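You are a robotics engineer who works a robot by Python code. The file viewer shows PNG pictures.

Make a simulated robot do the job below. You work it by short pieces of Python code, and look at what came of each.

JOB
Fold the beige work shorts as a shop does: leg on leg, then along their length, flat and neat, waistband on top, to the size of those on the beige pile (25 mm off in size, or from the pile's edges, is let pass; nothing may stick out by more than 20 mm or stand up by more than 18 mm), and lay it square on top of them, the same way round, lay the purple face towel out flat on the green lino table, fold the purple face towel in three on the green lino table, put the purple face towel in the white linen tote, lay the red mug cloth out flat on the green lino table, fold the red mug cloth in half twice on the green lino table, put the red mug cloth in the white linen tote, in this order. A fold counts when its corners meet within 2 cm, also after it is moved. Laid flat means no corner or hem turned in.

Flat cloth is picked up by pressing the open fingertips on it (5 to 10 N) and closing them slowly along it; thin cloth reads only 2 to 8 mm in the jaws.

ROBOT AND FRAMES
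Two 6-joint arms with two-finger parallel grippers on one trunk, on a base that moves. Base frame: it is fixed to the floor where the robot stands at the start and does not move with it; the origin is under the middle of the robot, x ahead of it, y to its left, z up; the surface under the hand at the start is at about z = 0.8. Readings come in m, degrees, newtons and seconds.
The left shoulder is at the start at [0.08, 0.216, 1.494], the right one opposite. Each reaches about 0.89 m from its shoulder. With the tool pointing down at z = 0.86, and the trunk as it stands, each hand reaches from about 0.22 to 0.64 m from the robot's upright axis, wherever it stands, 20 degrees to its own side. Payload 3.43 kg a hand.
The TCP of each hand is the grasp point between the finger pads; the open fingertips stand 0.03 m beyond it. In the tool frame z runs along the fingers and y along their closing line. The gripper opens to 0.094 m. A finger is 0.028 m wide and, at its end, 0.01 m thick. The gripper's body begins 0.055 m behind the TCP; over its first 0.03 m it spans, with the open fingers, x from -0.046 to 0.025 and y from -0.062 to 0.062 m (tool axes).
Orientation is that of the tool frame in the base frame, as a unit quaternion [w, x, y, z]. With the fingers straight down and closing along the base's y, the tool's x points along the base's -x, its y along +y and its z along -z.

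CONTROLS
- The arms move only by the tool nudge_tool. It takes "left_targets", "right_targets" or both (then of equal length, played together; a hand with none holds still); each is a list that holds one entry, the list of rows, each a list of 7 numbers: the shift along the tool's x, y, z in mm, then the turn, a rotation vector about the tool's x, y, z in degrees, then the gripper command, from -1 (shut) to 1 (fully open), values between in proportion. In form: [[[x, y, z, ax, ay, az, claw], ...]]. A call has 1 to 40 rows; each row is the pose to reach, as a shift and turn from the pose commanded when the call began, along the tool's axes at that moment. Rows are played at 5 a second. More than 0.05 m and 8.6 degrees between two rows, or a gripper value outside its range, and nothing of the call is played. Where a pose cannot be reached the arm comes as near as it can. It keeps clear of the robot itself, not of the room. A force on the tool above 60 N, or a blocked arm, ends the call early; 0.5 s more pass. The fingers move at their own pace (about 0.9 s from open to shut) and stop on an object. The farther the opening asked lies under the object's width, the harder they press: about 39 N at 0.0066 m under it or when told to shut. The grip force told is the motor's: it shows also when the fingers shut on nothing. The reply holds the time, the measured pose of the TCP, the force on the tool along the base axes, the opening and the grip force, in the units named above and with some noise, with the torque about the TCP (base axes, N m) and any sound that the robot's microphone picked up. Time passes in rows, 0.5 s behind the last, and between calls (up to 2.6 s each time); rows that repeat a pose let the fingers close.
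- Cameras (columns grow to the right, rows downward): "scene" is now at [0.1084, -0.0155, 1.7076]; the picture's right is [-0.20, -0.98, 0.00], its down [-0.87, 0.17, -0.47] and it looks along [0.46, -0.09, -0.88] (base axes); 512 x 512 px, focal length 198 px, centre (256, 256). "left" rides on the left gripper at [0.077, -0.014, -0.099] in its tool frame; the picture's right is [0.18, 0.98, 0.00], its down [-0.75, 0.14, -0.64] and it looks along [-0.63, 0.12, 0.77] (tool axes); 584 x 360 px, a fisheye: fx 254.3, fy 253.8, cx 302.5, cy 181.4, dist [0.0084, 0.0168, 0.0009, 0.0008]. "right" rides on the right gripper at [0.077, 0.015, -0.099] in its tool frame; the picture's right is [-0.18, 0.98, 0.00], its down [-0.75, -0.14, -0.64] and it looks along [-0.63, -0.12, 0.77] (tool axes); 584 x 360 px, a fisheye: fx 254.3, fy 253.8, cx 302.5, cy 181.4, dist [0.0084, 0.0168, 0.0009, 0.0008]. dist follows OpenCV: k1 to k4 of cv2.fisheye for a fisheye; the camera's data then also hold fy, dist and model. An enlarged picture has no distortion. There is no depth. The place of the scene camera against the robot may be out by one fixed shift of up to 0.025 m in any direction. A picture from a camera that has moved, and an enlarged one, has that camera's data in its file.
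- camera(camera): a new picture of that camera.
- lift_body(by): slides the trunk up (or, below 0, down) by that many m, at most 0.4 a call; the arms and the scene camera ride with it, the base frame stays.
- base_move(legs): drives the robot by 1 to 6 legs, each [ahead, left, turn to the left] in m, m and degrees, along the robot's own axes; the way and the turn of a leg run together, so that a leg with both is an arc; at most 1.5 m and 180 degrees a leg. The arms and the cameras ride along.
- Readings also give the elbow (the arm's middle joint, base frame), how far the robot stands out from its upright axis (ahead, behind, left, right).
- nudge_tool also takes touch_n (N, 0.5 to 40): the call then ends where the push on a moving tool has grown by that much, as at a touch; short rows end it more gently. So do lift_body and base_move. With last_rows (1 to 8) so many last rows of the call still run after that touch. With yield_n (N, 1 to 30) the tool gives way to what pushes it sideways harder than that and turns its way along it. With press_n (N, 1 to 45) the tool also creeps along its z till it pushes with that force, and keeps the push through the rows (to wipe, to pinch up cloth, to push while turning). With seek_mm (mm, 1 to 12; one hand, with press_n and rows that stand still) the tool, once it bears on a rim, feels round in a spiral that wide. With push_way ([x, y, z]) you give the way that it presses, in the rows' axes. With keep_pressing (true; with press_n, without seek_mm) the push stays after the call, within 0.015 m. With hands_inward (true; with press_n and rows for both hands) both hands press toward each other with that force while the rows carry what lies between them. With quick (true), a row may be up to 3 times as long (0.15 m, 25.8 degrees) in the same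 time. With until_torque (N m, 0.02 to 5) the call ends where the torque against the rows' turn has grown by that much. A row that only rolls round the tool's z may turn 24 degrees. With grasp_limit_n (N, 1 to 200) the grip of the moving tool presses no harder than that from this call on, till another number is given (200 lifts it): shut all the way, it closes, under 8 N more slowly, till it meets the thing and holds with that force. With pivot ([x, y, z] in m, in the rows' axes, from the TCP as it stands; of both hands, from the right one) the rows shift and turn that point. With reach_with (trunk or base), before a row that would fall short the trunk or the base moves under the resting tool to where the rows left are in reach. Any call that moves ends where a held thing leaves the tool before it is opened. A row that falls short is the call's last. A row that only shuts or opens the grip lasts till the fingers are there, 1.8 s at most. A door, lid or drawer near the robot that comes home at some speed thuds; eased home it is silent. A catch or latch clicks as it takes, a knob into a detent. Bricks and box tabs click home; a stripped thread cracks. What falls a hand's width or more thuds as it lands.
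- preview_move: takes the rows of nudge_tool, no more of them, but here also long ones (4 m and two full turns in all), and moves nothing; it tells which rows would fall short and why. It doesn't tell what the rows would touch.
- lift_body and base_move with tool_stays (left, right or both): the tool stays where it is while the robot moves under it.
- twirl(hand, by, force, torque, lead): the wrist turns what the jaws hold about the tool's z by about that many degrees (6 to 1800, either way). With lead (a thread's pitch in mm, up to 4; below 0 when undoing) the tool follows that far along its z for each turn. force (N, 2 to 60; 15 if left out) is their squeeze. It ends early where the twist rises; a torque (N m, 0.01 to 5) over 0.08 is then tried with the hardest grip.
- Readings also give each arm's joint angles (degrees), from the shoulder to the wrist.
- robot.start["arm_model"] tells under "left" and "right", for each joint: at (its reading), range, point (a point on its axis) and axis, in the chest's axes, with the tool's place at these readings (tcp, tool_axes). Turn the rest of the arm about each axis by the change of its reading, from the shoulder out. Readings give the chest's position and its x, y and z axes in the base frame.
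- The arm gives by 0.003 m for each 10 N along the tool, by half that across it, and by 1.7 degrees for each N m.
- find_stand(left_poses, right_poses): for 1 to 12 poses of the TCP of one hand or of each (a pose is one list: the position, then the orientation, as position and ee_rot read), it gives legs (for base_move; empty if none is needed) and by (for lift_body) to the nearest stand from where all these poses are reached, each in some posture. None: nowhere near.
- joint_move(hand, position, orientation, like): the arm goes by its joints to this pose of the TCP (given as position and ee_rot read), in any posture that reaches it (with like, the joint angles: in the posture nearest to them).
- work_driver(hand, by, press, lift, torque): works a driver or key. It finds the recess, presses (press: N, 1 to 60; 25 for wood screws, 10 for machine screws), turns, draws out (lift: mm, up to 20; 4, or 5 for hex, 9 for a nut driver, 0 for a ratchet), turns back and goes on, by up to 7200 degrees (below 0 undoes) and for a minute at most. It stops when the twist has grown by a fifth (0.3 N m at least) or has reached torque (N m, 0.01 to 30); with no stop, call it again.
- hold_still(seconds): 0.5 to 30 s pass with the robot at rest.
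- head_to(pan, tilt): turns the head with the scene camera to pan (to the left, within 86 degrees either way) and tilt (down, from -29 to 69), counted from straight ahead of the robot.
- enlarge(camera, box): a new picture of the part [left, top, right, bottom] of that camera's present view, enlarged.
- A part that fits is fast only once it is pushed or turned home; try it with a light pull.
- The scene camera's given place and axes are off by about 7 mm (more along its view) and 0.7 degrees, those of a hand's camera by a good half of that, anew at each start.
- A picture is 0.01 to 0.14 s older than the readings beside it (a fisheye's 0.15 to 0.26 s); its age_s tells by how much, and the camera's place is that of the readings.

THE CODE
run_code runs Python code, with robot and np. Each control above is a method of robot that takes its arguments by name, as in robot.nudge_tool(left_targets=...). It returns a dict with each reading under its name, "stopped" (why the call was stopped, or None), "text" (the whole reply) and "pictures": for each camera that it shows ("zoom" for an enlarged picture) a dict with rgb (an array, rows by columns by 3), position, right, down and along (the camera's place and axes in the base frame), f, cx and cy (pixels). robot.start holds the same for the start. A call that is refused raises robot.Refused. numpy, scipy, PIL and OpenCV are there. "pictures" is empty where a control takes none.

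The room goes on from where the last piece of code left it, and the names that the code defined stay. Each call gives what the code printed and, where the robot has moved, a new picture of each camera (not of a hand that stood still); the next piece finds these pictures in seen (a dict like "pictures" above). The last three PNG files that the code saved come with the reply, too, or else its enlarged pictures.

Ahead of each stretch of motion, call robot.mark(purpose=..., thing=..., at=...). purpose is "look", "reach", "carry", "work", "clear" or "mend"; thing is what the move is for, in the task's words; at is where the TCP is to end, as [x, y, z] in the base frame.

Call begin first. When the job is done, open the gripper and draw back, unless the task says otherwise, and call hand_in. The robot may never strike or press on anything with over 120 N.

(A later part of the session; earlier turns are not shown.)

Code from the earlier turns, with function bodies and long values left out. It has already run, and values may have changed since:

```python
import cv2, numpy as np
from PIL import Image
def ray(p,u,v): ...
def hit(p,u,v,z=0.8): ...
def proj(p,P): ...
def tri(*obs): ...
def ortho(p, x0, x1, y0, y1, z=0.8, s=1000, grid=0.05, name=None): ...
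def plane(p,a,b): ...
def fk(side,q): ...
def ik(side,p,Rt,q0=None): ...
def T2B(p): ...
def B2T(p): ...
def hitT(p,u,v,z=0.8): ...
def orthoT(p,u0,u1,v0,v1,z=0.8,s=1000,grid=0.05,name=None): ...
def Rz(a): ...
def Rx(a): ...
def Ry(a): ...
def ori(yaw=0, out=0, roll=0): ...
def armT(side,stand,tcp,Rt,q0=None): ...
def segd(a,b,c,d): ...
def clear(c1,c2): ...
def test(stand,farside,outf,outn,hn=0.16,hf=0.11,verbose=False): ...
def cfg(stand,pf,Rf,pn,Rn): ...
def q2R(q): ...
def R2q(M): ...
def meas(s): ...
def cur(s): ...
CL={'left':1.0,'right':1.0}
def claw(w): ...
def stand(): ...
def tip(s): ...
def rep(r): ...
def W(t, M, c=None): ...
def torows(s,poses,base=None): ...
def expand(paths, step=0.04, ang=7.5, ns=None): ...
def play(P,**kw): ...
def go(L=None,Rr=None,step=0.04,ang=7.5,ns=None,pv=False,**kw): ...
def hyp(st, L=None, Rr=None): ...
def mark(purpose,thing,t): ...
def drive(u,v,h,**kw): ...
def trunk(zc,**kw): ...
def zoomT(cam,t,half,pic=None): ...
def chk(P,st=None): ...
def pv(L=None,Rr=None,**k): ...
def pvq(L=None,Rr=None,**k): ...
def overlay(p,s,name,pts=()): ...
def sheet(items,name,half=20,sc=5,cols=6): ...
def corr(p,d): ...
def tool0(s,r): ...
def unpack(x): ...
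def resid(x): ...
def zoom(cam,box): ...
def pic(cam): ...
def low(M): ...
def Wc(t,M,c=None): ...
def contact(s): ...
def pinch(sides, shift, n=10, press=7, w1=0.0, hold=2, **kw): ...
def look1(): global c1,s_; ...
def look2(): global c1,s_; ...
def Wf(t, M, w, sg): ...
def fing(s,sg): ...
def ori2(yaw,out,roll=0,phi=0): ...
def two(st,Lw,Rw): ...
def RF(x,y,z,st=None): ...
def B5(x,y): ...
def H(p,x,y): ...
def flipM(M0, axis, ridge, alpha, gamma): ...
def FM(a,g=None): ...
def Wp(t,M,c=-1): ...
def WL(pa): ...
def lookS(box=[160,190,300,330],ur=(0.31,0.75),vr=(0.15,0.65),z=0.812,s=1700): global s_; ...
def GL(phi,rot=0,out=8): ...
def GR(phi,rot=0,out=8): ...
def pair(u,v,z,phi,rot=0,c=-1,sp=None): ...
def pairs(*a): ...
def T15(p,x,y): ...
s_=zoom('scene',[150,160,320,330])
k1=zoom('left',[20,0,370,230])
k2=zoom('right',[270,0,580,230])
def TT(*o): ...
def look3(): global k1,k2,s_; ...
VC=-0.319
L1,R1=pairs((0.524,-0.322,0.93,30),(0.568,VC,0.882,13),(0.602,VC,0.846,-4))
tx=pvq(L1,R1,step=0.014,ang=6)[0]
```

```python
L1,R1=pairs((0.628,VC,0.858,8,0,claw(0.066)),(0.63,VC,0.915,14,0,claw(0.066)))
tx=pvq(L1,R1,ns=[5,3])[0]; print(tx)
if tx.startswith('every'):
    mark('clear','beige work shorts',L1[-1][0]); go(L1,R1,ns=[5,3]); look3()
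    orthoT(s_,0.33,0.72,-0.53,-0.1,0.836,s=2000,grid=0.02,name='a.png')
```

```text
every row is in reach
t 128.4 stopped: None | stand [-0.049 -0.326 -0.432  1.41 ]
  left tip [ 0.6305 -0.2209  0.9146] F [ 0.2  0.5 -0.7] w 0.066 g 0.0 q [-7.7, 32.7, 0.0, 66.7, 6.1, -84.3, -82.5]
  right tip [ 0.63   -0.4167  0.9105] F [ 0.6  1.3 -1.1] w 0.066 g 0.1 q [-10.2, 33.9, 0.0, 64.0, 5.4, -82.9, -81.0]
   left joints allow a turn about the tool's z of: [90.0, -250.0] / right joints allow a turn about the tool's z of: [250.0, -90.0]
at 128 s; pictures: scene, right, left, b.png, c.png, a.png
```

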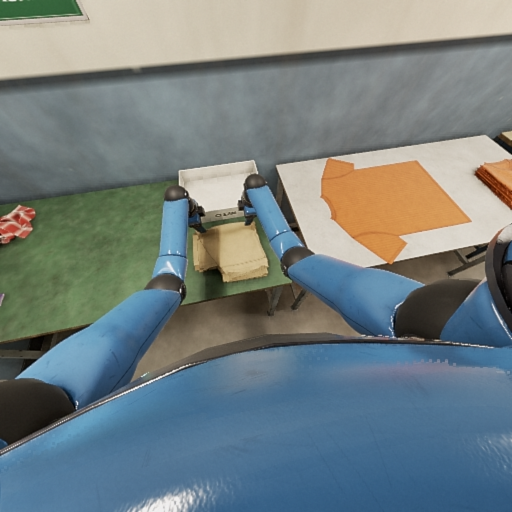

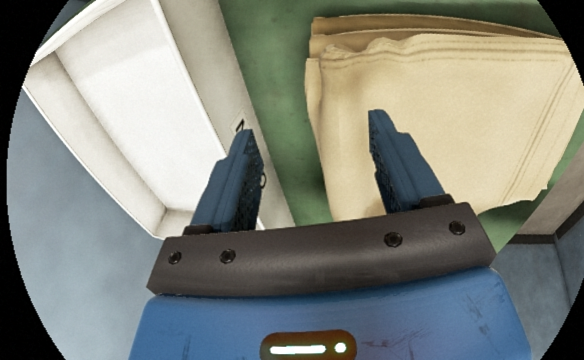

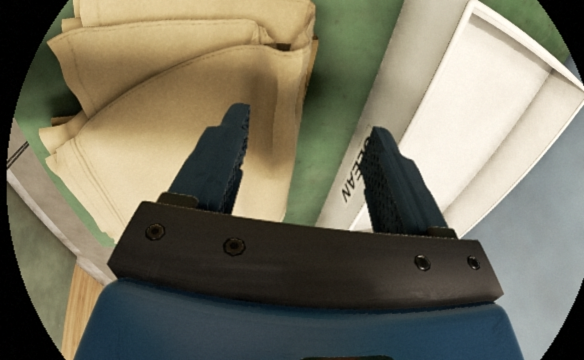

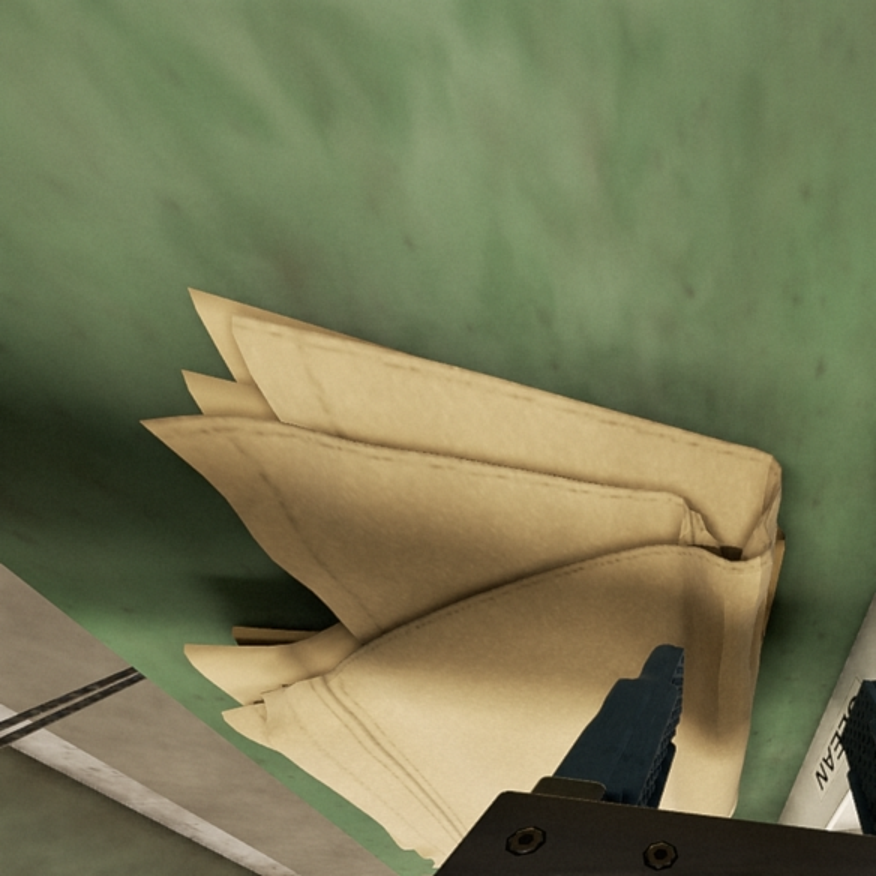

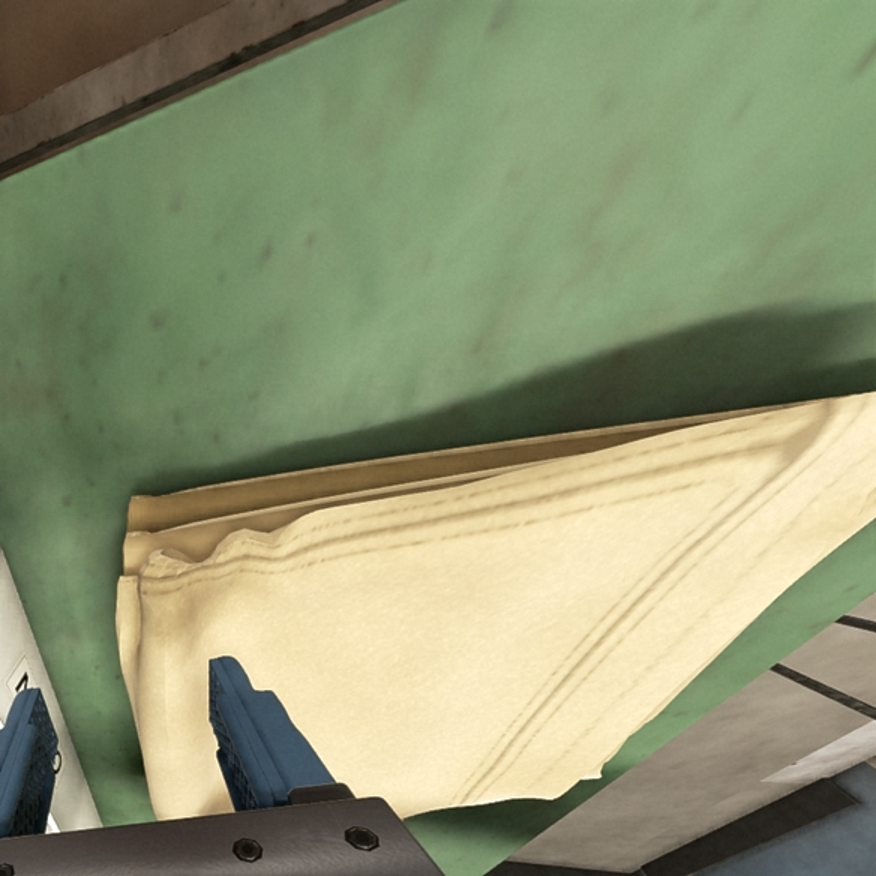

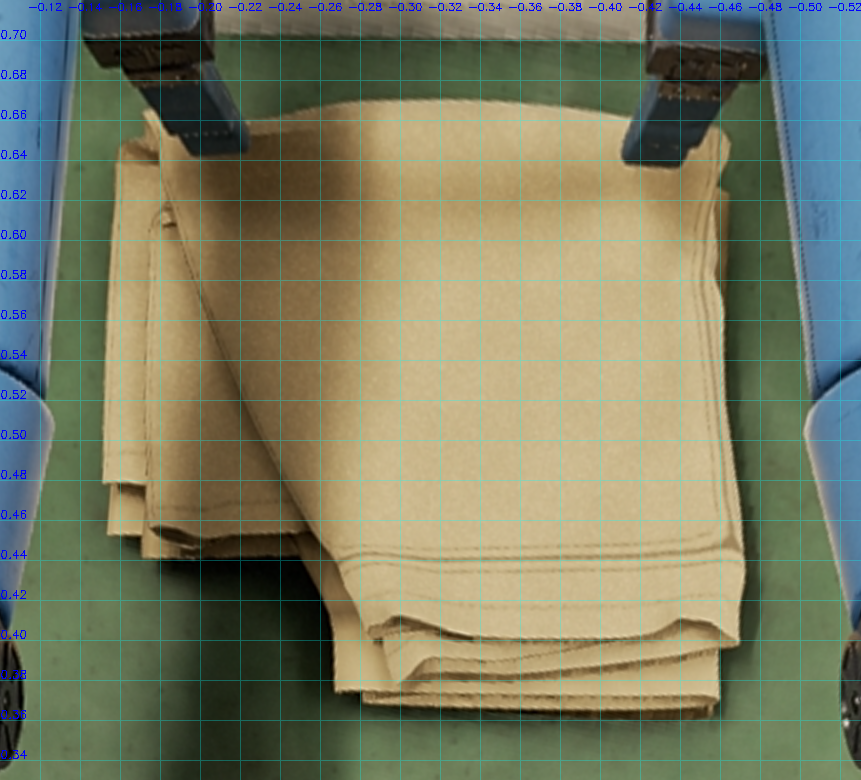

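```python
def gray_ortho(p,ur,vr,z,s):
    im=orthoT(p,*ur,*vr,z,s=s,grid=0).astype(np.float32).mean(2)
    q=dict(p); q['rgb']=np.full_like(p['rgb'],255); m=orthoT(q,*ur,*vr,z,s=s,grid=0)[...,0]>250
    return np.log(im+8),m
def sweep(pa,pb,ur,vr,zs,s=1500,s1=1.0,s2=6,win=14,off=(0,0)):
    C=[]
    pb=dict(pb); pb['position']=np.array(pb['position'])+T2B([off[0],off[1],0])
    for z in zs:
        a,ma=gray_ortho(pa,ur,vr,z,s); b,mb=gray_ortho(pb,ur,vr,z,s)
        G=lambda x,sg: cv2.GaussianBlur(x,(0,0),sg)
        a=G(a,s1)-G(a,s2); b=G(b,s1)-G(b,s2)
        a=a/np.sqrt(G(a*a,4)+1e-5); b=b/np.sqrt(G(b*b,4)+1e-5)
        C.append(G(a*b*(ma&mb),win))
    C=np.array(C); return np.array(zs)[C.argmax(0)],C.max(0),C
def showH(Z,Cm,z0,z1,ur,vr,s,name,th=0.15):
    im=cv2.applyColorMap(np.clip((Z-z0)/(z1-z0)*255,0,255).astype(np.uint8),cv2.COLORMAP_JET)[...,::-1].copy(); im[Cm<th]//=4
    for i in range(15,Z.shape[0],30):
        for j in range(15,Z.shape[1],45):
            if Cm[i,j]>th: cv2.putText(im,'%d'%round((Z[i,j]-0.8)*1000),(j-8,i+4),0,0.4,(0,0,0),1)
    Image.fromarray(im).save(name)
sz=zoom('scene',[185,205,280,300]); kl=zoom('left',[60,20,330,240]); kr=zoom('right',[290,10,560,230])
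ur=(0.36,0.68); vr=(-0.49,-0.13); zs=np.arange(0.815,0.88,0.001)
best=[]
for nm,kk in (('a.png',kl),('b.png',kr)):
    sc=[]
    for o in np.arange(-0.004,0.0041,0.002):
        Z,Cm,_=sweep(sz,kk,ur,vr,zs[::2],s=1000,win=10,s2=4,off=(o,0)); sc.append((Cm.mean(),o))
    print(sc); o=max(sc)[1]
    Z,Cm,_=sweep(sz,kk,ur,vr,zs,off=(o,0)); showH(Z,Cm,0.82,0.875,ur,vr,1500,nm)
Image.fromarray(sz['rgb']).resize((1024,1024),Image.BICUBIC).save('c.png')
```

```text
[(np.float32(0.19133122), np.float64(-0.004)), (np.float32(0.20631267), np.float64(-0.002)), (np.float32(0.224599), np.float64(0.0)), (np.float32(0.22316545), np.float64(0.002)), (np.float32(0.20318215), np.float64(0.004))]
[(np.float32(0.2002114), np.float64(-0.004)), (np.float32(0.21193857), np.float64(-0.002)), (np.float32(0.1997404), np.float64(0.0)), (np.float32(0.19382913), np.float64(0.002)), (np.float32(0.19237632), np.float64(0.004))]
at 128 s; pictures: a.png, b.png, c.png
```

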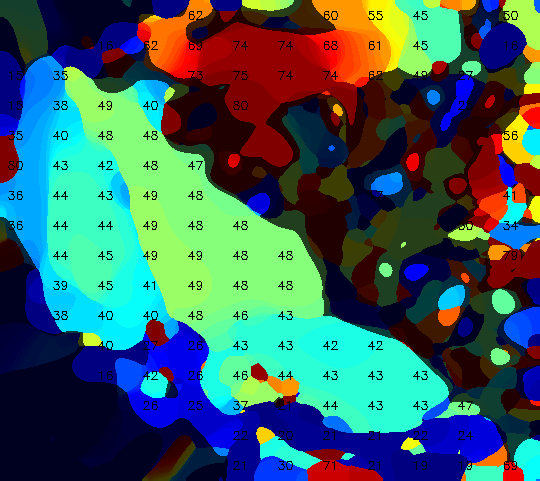

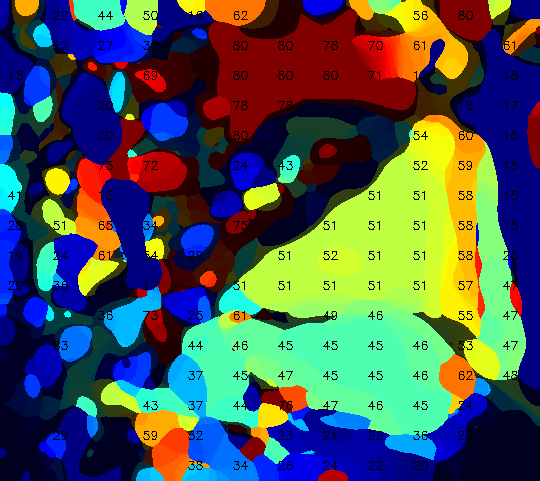

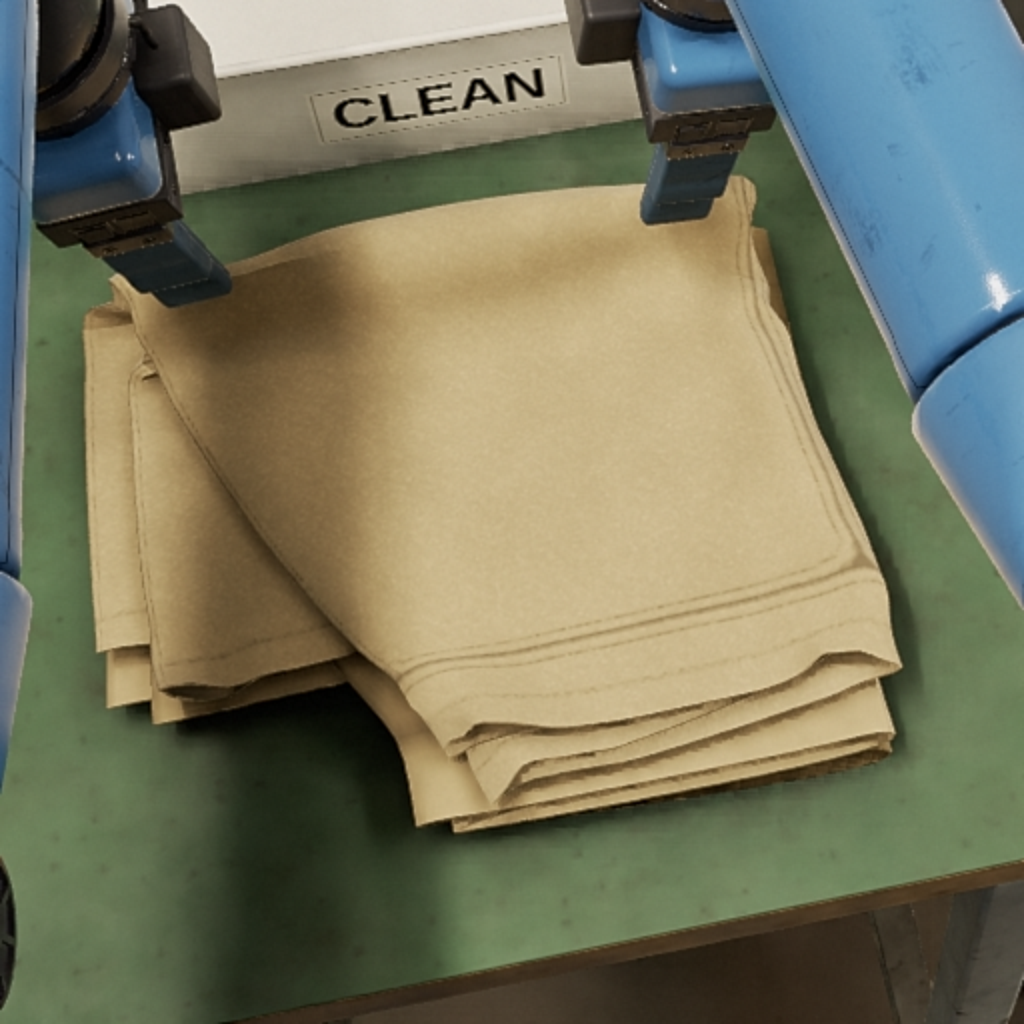

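```python
Md=ori(0,6)
Rp=[Wc((0.52,-0.395,0.905),ori(45,10),claw(0.075)),Wc((0.42,-0.368,0.856),Md,claw(0.08))]
tx=pvq(None,Rp+[Wc((0.42,-0.368,0.83),Md),Wc((0.40,-0.368,0.84),Md)])[0]; print(tx)
if tx.startswith('every'):
    mark('reach','beige work shorts',(0.43,-0.368,0.87))
    go(None,Rp,step=0.035)
    go(None,[Wc((0.42,-0.368,0.83),Md)],step=0.003,touch_n=5)
    print(contact('right'))
```

```text
every row is in reach
t 131.6 stopped: None | stand [-0.049 -0.326 -0.432  1.41 ]
  left tip [ 0.6305 -0.2209  0.9147] F [-1.   0.3 -0.3] w 0.066 g 0.0 q [-7.7, 32.7, 0.0, 66.6, 6.1, -84.2, -82.5]
  right tip [ 0.4341 -0.3689  0.857 ] F [0.8 0.6 0.2] w 0.0799 g 0.0 q [-25.0, 10.1, 0.0, 92.1, -2.7, -96.8, 24.1]
   right joints allow a turn about the tool's z of: [140.0, -190.0]
t 133.7 stopped: stopped in row 8 (right hand): the force on the tool changed by as much as was asked; the commanded pose now lies on the row's line, as far along as the tool got | stand [-0.049 -0.325 -0.432  1.41 ]
  left tip [ 0.6306 -0.2207  0.9143] F [-0.1 -0.6 -0.6] w 0.066 g 0.1 q [-7.7, 32.7, 0.0, 66.5, 6.1, -84.2, -82.5]
  right tip [ 0.4345 -0.3681  0.8404] F [-0.   0.6  3.2] w 0.0799 g 0.1 q [-25.1, 9.9, 0.0, 89.3, -2.7, -93.9, 24.1]
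   right joints allow a turn about the tool's z of: [140.0, -190.0] / stopped in row 8 (right hand): the force on the tool changed by as much as was asked; the commanded pose now lies on the row's line, as far along as the tool got
[ 0.4206 -0.3682  0.8389]
at 134 s; pictures: scene, right
```

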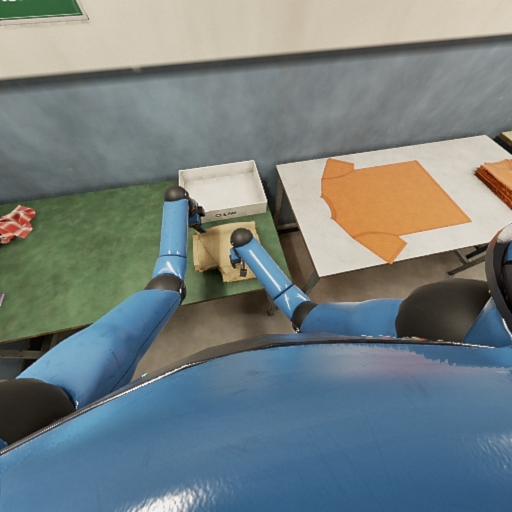

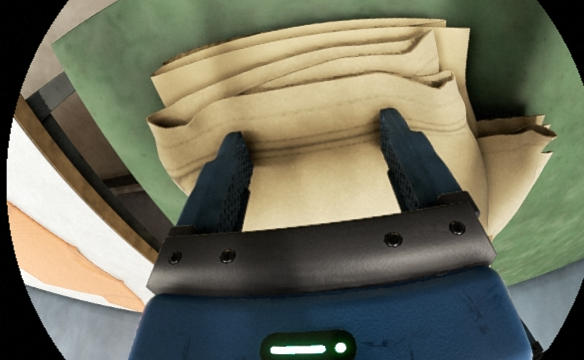

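```python
CL['right']=claw(0.08)
p,M=cur('right')
mark('work','beige work shorts',p+[-0.016,0.004,0])
go(None,[(p+[-0.016,0.004,-0.0005],M,None)],step=0.004)
sz=zoom('scene',[185,205,280,300]); orthoT(sz,0.33,0.72,-0.53,-0.1,0.84,s=2000,grid=0.02,name='a.png')
kr=zoom('right',[130,0,480,200]); Image.fromarray(kr['rgb']).save('b.png')
kl=zoom('left',[150,20,340,240]); Image.fromarray(kl['rgb']).save('c.png')
```

```text
t 135.0 stopped: None | stand [-0.049 -0.326 -0.437  1.41 ]
  left tip [ 0.6307 -0.2209  0.9145] F [ 0.5  1.1 -0.4] w 0.066 g 0.1 q [-7.7, 32.7, 0.0, 66.5, 6.1, -84.2, -82.5]
  right tip [ 0.4198 -0.3644  0.8404] F [2.3 0.5 3.8] w 0.0799 g 0.1 q [-26.5, 7.9, 0.0, 92.0, -3.0, -94.2, 25.7]
   right joints allow a turn about the tool's z of: [140.0, -190.0]
at 135 s; pictures: scene, right, a.png, b.png, c.png
```

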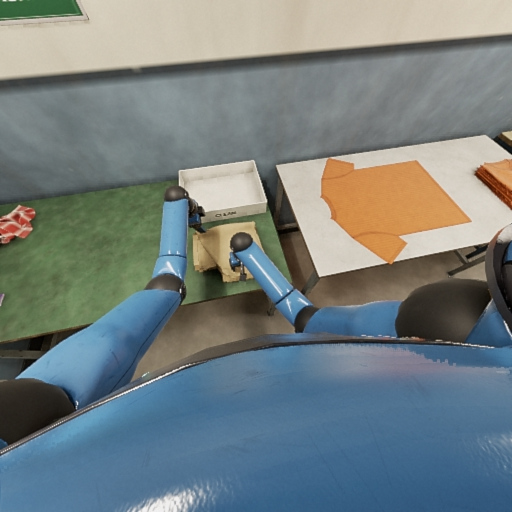

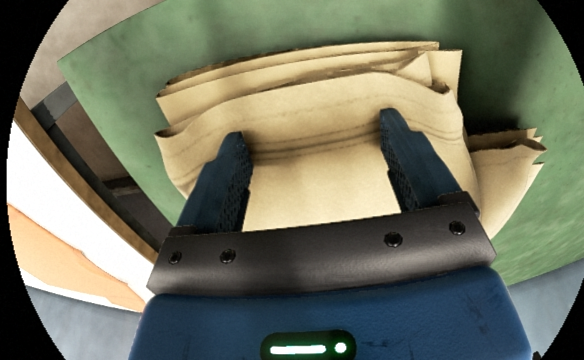

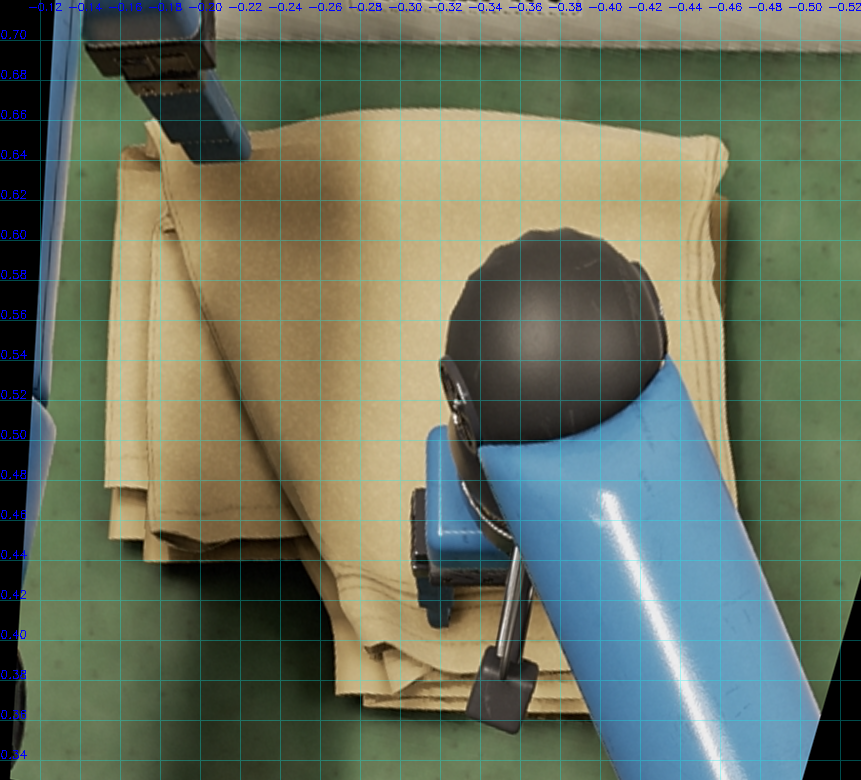

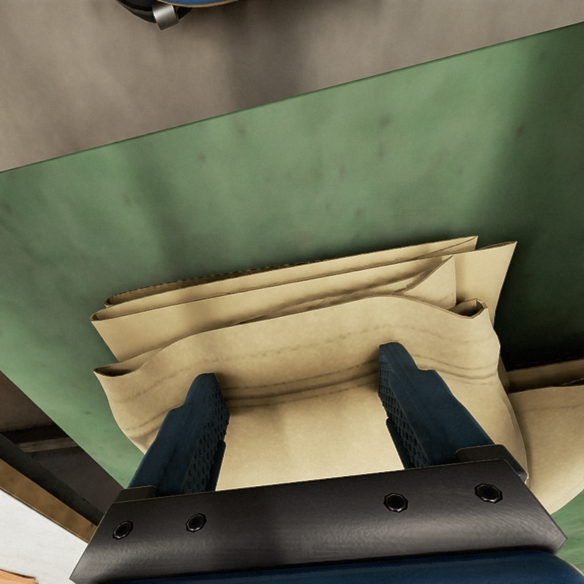

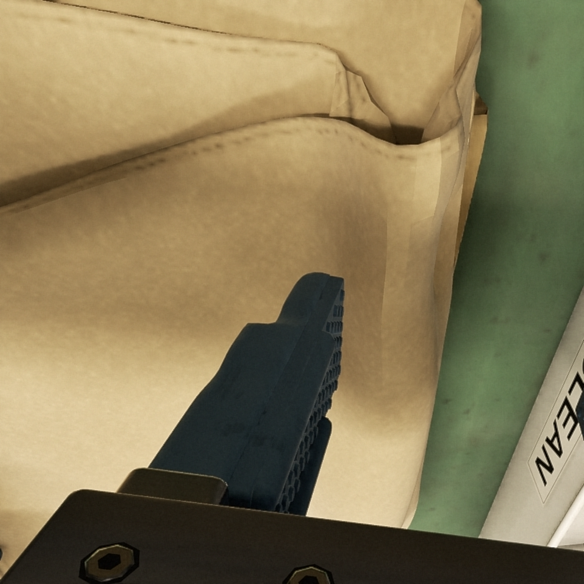

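```python
kl=zoom('left',[100,20,340,260])
ur=(0.52,0.68); vr=(-0.49,-0.13); zs=np.arange(0.825,0.895,0.001)
Z,Cm,_=sweep(sz,kl,ur,vr,zs,s=2200,s1=1.3,s2=7,win=12,off=(0.001,0)); showH(Z,Cm,0.83,0.885,ur,vr,2200,'a.png',th=0.2)
```

```text
at 135 s; pictures: a.png
```

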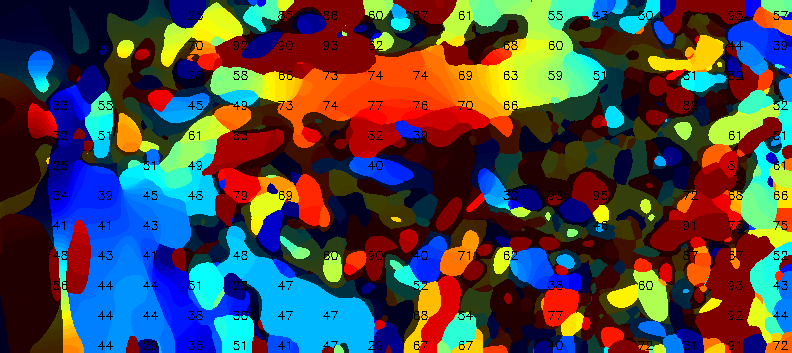

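```python
Mw=ori(-12,16); cw=claw(0.06)
Lp=[Wc((0.60,-0.265,0.90),ori(-50,12),cw),Wc((0.572,-0.322,0.875),Mw,cw),Wc((0.58,-0.325,0.856),Mw,cw),Wc((0.615,-0.325,0.852),Mw,cw),Wc((0.638,-0.325,0.849),Mw,cw)]
stp=[0.03,0.03,0.012,0.008,0.008]
tx,P=pvq(Lp,None,step=stp); print(tx); chk(P)
```

```text
every row is in reach
0 [ -9.  33.  66.   6. -85. -75.] 0.0 [-27.   8.  92.  -3. -94.  26.] 0.0 clear 0.103 elb 1.13 1.06
1 [-10.  34.  65.   6. -85. -67.] 0.0 [-27.   8.  92.  -3. -94.  26.] 0.0 clear 0.098 elb 1.13 1.06
2 [-10.  34.  64.   6. -86. -59.] 0.0 [-27.   8.  92.  -3. -94.  26.] 0.0 clear 0.092 elb 1.13 1.06
3 [-11.  34.  63.   6. -86. -52.] 0.0 [-27.   8.  92.  -3. -94.  26.] 0.0 clear 0.087 elb 1.13 1.06
4 [-12.  35.  62.   7. -86. -44.] 0.0 [-27.   8.  92.  -3. -94.  26.] 0.0 clear 0.082 elb 1.13 1.06
5 [-13.  35.  61.   7. -86. -37.] 0.0 [-27.   8.  92.  -3. -94.  26.] 0.0 clear 0.077 elb 1.14 1.06
6 [-14.  34.  63.   6. -85. -29.] 0.0 [-27.   8.  92.  -3. -94.  26.] 0.0 clear 0.067 elb 1.13 1.06
7 [-15.  32.  64.   5. -84. -21.] 0.0 [-27.   8.  92.  -3. -94.  26.] 0.0 clear 0.055 elb 1.12 1.06
8 [-17.  31.  65.   3. -83. -14.] 0.0 [-27.   8.  92.  -3. -94.  26.] 0.0 clear 0.043 elb 1.12 1.06
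9 [-19.  30.  66.   1. -82.  -6.] 0.0 [-27.   8.  92.  -3. -94.  26.] 0.0 clear 0.031 elb 1.12 1.06
10 [-20.  30.  66.  -1. -81.   2.] 0.0 [-27.   8.  92.  -3. -94.  26.] 0.0 clear 0.019 elb 1.11 1.06
11 [-22.  29.  66.  -3. -80.  10.] 0.0 [-27.   8.  92.  -3. -94.  26.] 0.0 clear 0.006 elb 1.11 1.06
12 [-22.  30.  63.  -3. -77.  11.] 0.0 [-27.   8.  92.  -3. -94.  26.] 0.0 clear 0.005 elb 1.12 1.06
13 [-22.  31.  59.  -3. -75.  11.] 0.0 [-27.   8.  92.  -3. -94.  26.] 0.0 clear 0.003 elb 1.12 1.06
14 [-22.  33.  57.  -3. -74.  10.] 0.0 [-27.   8.  92.  -3. -94.  26.] 0.0 clear 0.005 elb 1.13 1.06
15 [-21.  34.  54.  -3. -72.  10.] 0.0 [-27.   8.  92.  -3. -94.  26.] 0.0 clear 0.007 elb 1.13 1.06
16 [-21.  36.  51.  -3. -71.  10.] 0.0 [-27.   8.  92.  -3. -94.  26.] 0.0 clear 0.010 elb 1.14 1.06
17 [-21.  37.  48.  -3. -70.  10.] 0.0 [-27.   8.  92.  -3. -94.  26.] 0.0 clear 0.013 elb 1.15 1.06
18 [-21.  39.  44.  -3. -68.  10.] 0.0 [-27.   8.  92.  -3. -94.  26.] 0.0 clear 0.017 elb 1.15 1.06
19 [-20.  42.  40.  -3. -66.   9.] 0.0 [-27.   8.  92.  -3. -94.  26.] 0.0 clear 0.021 elb 1.16 1.06
20 [-20.  44.  35.  -3. -63.   9.] 0.0 [-27.   8.  92.  -3. -94.  26.] 0.0 clear 0.026 elb 1.18 1.06
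21 [-20.  48.  28.  -3. -60.   9.] 0.0 [-27.   8.  92.  -3. -94.  26.] 0.0 clear 0.032 elb 1.19 1.06
at 135 s; pictures: scene
```

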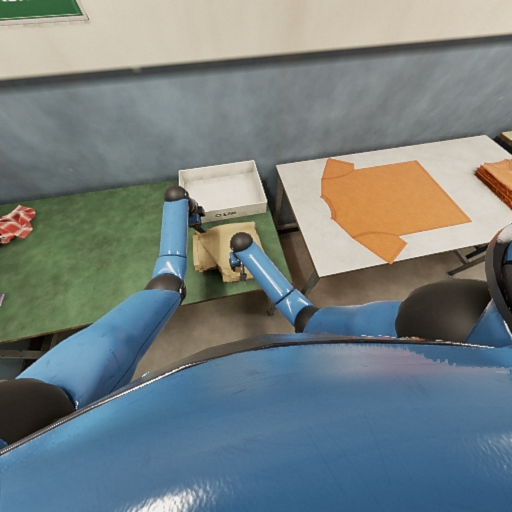

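```python
Mw=ori(-42,24); cw=claw(0.07)
Lp=[Wc((0.59,-0.275,0.895),ori(-62,18),cw),Wc((0.565,-0.315,0.868),Mw,cw),Wc((0.575,-0.318,0.856),Mw,cw),Wc((0.615,-0.318,0.852),Mw,cw),Wc((0.652,-0.318,0.850),Mw,cw)]
tx,P=pvq(Lp,None,step=stp); print(tx)
print(min(clear(armT('left',stand(),*w[:2])[2],armT('right',stand(),*meas('right'))[2]) for w in P['left']))
if tx.startswith('every'):
    mark('work','beige work shorts',Lp[-1][0]); go(Lp,None,step=stp)
    sz=zoom('scene',[185,205,280,300]); orthoT(sz,0.33,0.72,-0.53,-0.1,0.84,s=2000,grid=0.02,name='a.png')
    kl=zoom('left',[130,0,430,240]); Image.fromarray(kl['rgb']).save('c.png')
```

```text
every row is in reach
0.03459081046926016
t 139.8 stopped: None | stand [-0.049 -0.326 -0.432  1.41 ]
  left tip [ 0.6625 -0.326   0.8563] F [-2.  -0.8  0.9] w 0.069 g 1.0 q [-14.7, 43.5, 0.0, 34.6, 12.7, -57.2, -32.0]
  right tip [ 0.4194 -0.3642  0.8404] F [2.6 0.7 3.5] w 0.0799 g 0.1 q [-26.5, 7.9, 0.0, 92.0, -2.9, -94.2, 25.6]
   left joints allow a turn about the tool's z of: [140.0, -200.0]
at 140 s; pictures: scene, left, a.png, c.png
```

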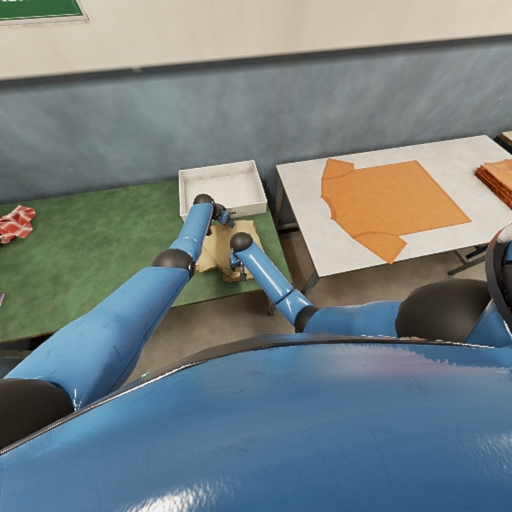

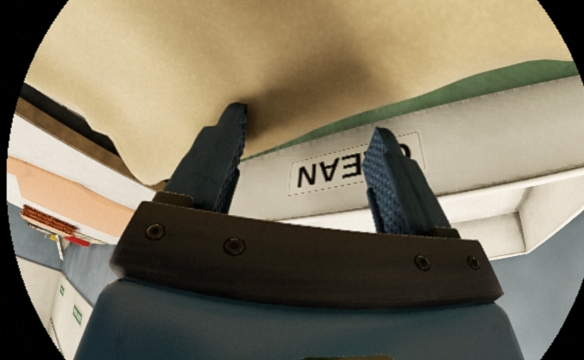

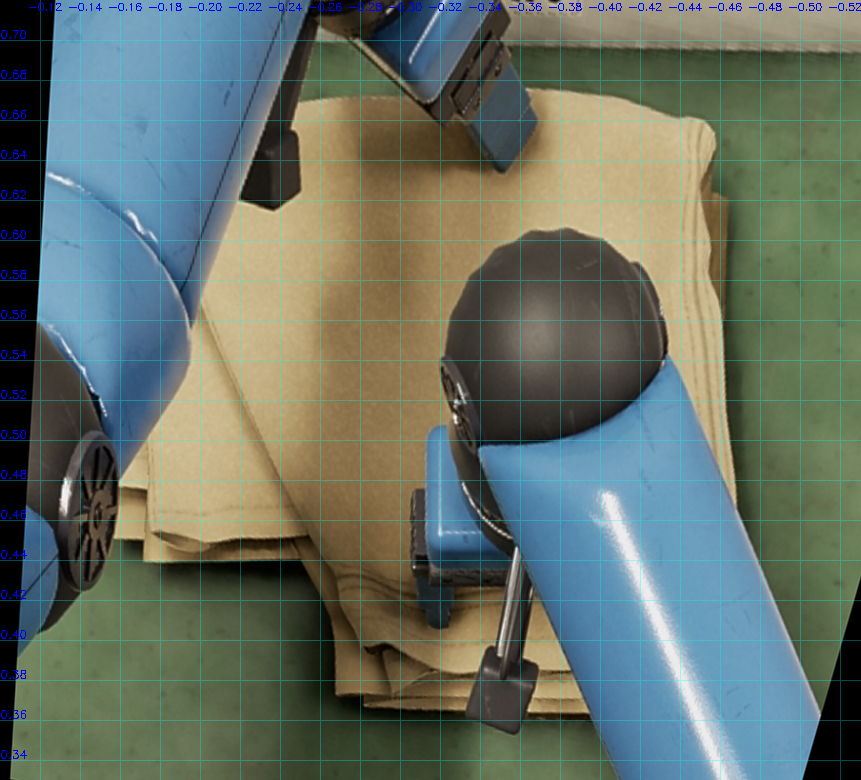

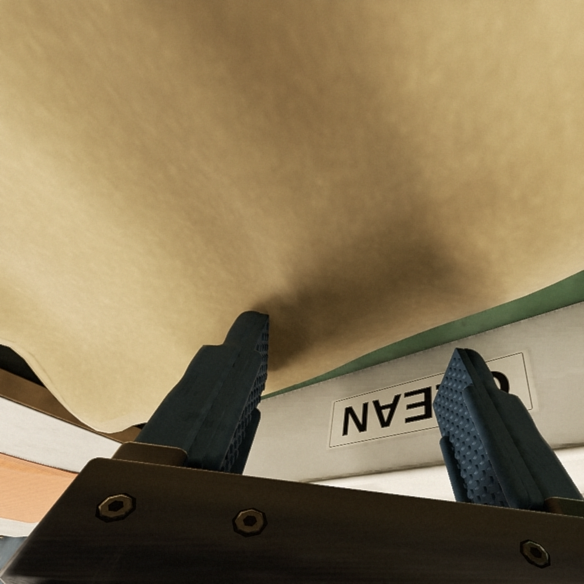

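```python
pl,Ml=cur('left'); pr,Mr=cur('right')
Lp=[(pl+[0,0,0.035],Ml,None),W((0.60,-0.20,0.955),ori(-85,18),claw(0.066))]
Rp=[(pr+[0,0,0.035],Mr,None),W((0.56,-0.43,0.955),ori(80,18),claw(0.066))]
tx=pvq(Lp,Rp)[0]; print(tx)
def survey(n=''):
    global sz,kl,kr
    sz=zoom('scene',[185,205,280,300]); orthoT(sz,0.33,0.72,-0.53,-0.1,0.845,s=2000,grid=0.02,name='a.png')
    kl=zoom('left',[90,0,380,220]); kr=zoom('right',[230,0,520,220])
    Image.fromarray(kl['rgb']).resize((876,876),Image.BICUBIC).save('b.png');Image.fromarray(kr['rgb']).resize((876,876),Image.BICUBIC).save('c.png')
if tx.startswith('every'):
    mark('clear','beige work shorts',Lp[-1][0]); go(Lp,Rp); survey()
```

```text
every row is in reach
t 143.3 stopped: None | stand [-0.048 -0.325 -0.432  1.41 ]
  left tip [ 0.6007 -0.1995  0.9542] F [ 0.1 -0.4  1.4] w 0.066 g 0.1 q [-1.2, 36.2, 0.0, 67.3, 18.3, -100.7, -79.6]
  right tip [ 0.5589 -0.4302  0.9543] F [ 1.8  0.4 -0.2] w 0.0657 g 0.0 q [-4.8, 28.4, 0.0, 80.6, 18.2, -103.6, -70.2]
   left joints allow a turn about the tool's z of: [90.0, -250.0] / right joints allow a turn about the tool's z of: [240.0, -100.0]
at 143 s; pictures: scene, right, left, a.png, b.png, c.png
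```

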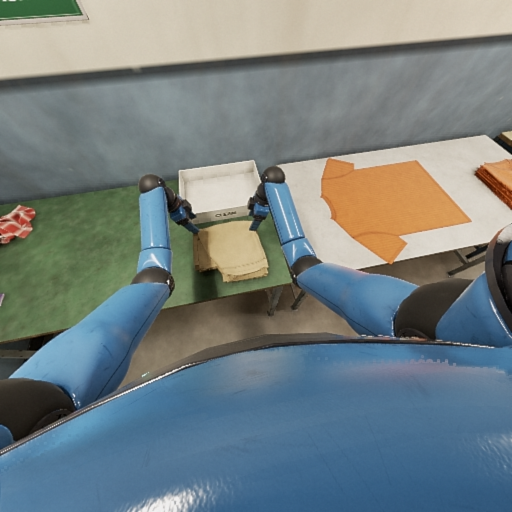

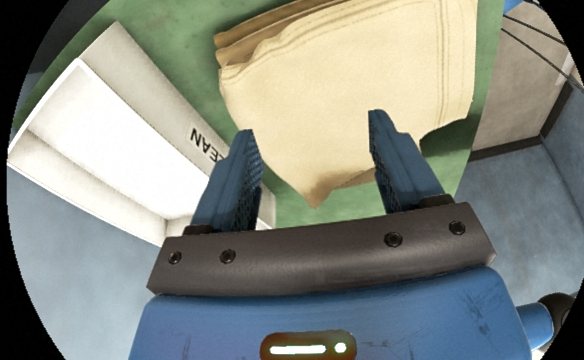

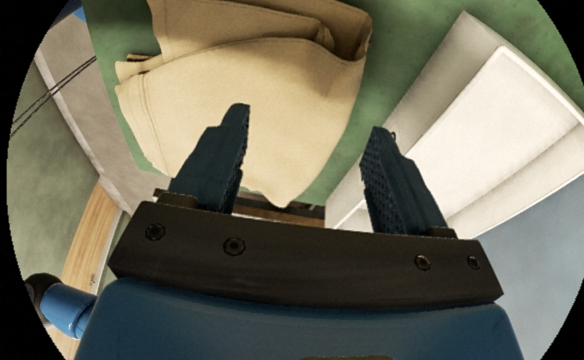

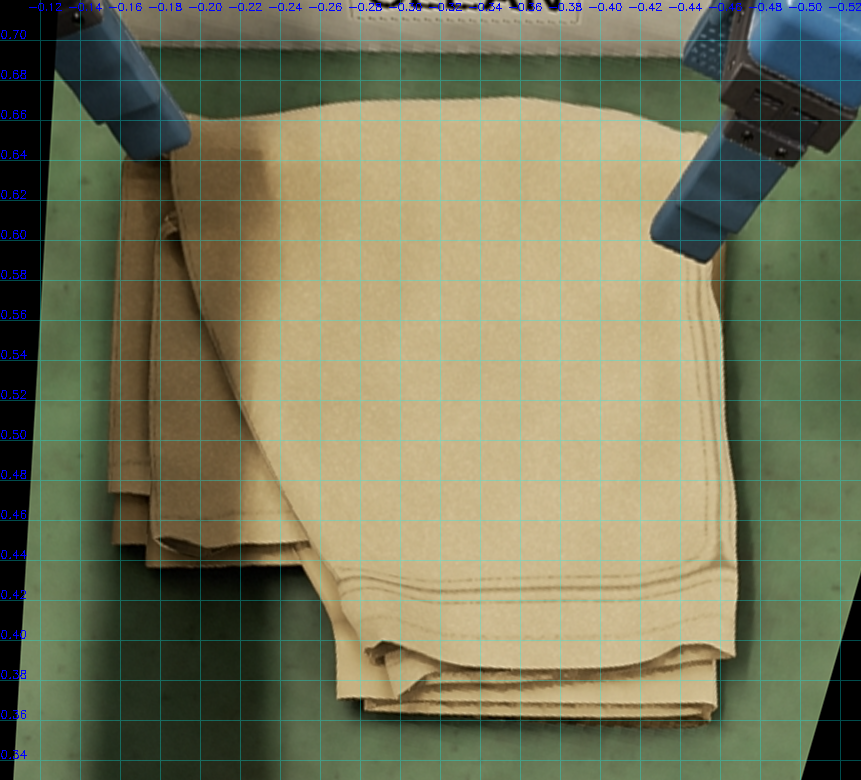

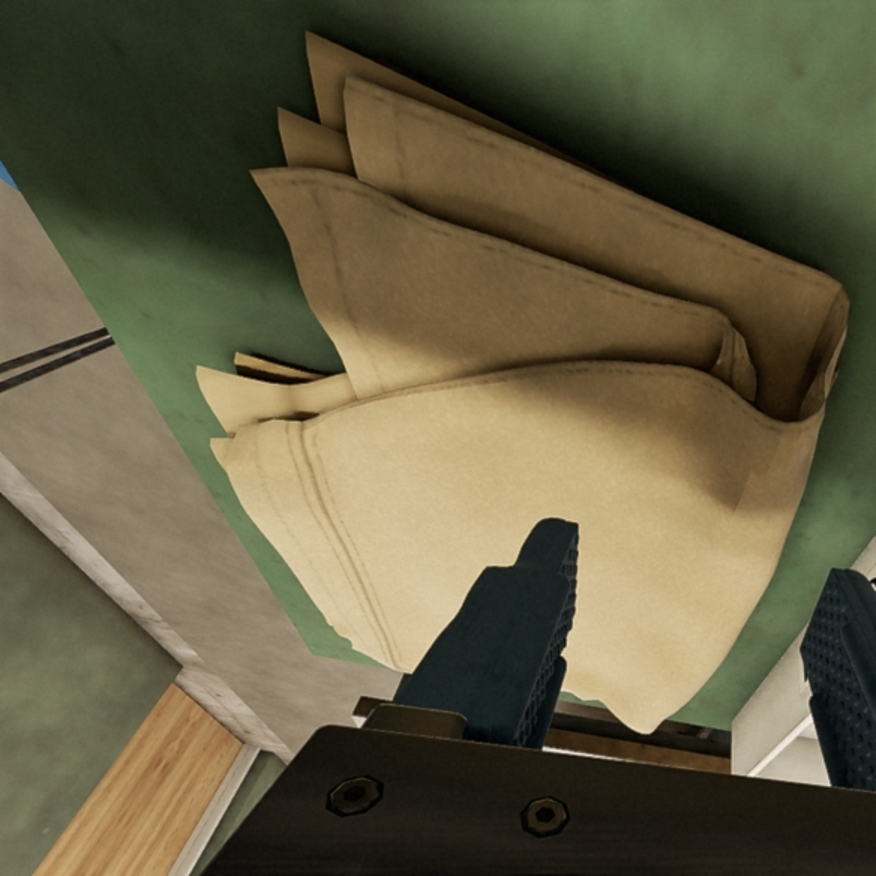

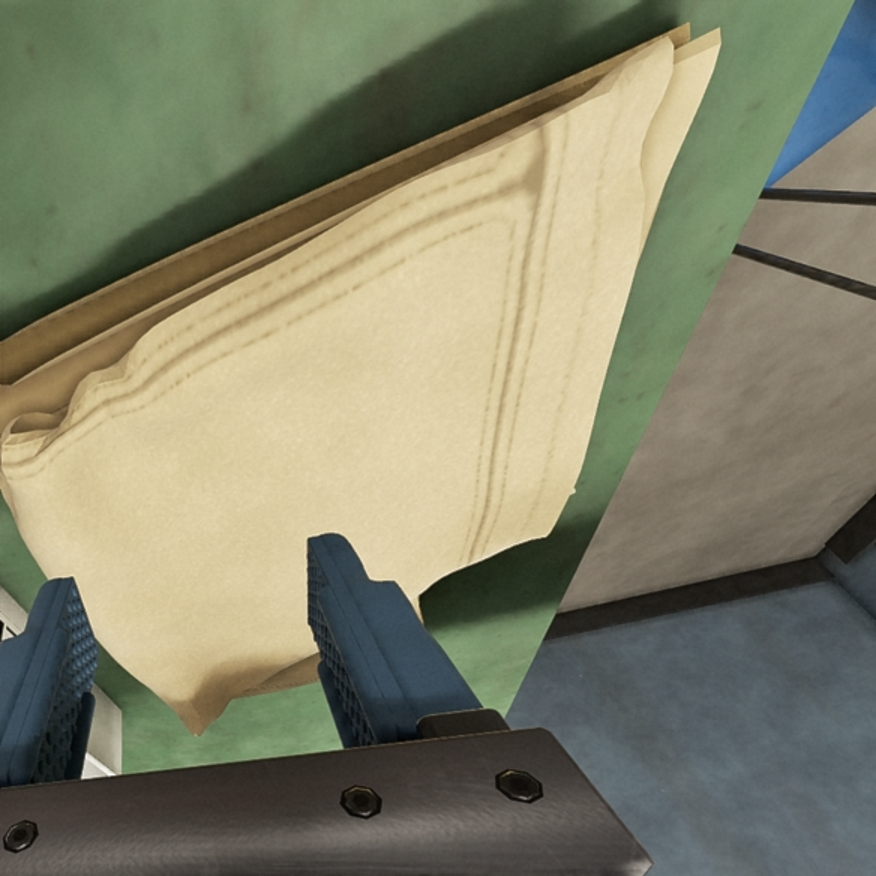

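```python
ur=(0.36,0.69); vr=(-0.49,-0.13); zs=np.arange(0.825,0.895,0.001)
kr2=zoom('right',[190,20,400,220]); kl2=zoom('left',[180,20,400,220])
Za,Ca,CA=sweep(sz,kl,ur,vr,zs,s=2000,s1=1.3,s2=6,win=12,off=(0.001,0)); Zb,Cb,CB=sweep(sz,kr,ur,vr,zs,s=2000,s1=1.3,s2=6,win=12,off=(-0.001,0))
showH(Za,Ca,0.83,0.885,ur,vr,2000,'a.png',th=0.2); showH(Zb,Cb,0.83,0.885,ur,vr,2000,'b.png',th=0.2)
Zc,Cc,CC=sweep(kl,kr,ur,vr,zs,s=2000,s1=1.3,s2=6,win=12,off=(-0.002,0)); showH(Zc,Cc,0.83,0.885,ur,vr,2000,'c.png',th=0.2)
for z in (0.845,0.852,0.86):
    print(z,[hitT(*T15(kl,*q),z)[:2] for q in ((848,295),(825,410),(800,510),(750,620),(700,685),(660,725))],[hitT(*T15(kr,*q),z)[:2] for q in ((0,460),(20,535),(100,645),(195,735))])
print(TT(T15(kl,650,733),T15(kr,5,465)),TT(T15(kl,800,422),T15(kr,197,736)))
```

```text
0.845 [array([ 0.6366, -0.1566]), array([ 0.6479, -0.1942]), array([ 0.6597, -0.242 ]), array([ 0.6665, -0.328 ]), array([ 0.6581, -0.4133]), array([ 0.6431, -0.4899])] [array([ 0.6432, -0.4342]), array([ 0.6611, -0.3936]), array([ 0.6691, -0.287 ]), array([ 0.6548, -0.1135])]
0.852 [array([ 0.6346, -0.1546]), array([ 0.6455, -0.1909]), array([ 0.6569, -0.237 ]), array([ 0.6635, -0.3201]), array([ 0.6554, -0.4024]), array([ 0.6409, -0.4765])] [array([ 0.6394, -0.4378]), array([ 0.6567, -0.3986]), array([ 0.6644, -0.2955]), array([ 0.6506, -0.1278])]
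0.86 [array([ 0.6322, -0.1523]), array([ 0.6427, -0.1871]), array([ 0.6536, -0.2313]), array([ 0.66  , -0.3111]), array([ 0.6522, -0.3901]), array([ 0.6383, -0.4612])] [array([ 0.635 , -0.4419]), array([ 0.6516, -0.4042]), array([ 0.659 , -0.3053]), array([ 0.6458, -0.1443])]
(array([ 0.6276, -0.447 ,  0.8752]), [[-0.8, -0.6], [-1.7, 1.0]]) (array([ 0.631 , -0.1841,  0.8802]), [[2.4, 1.5], [1.0, -0.5]])
at 143 s; pictures: a.png, b.png, c.png
```

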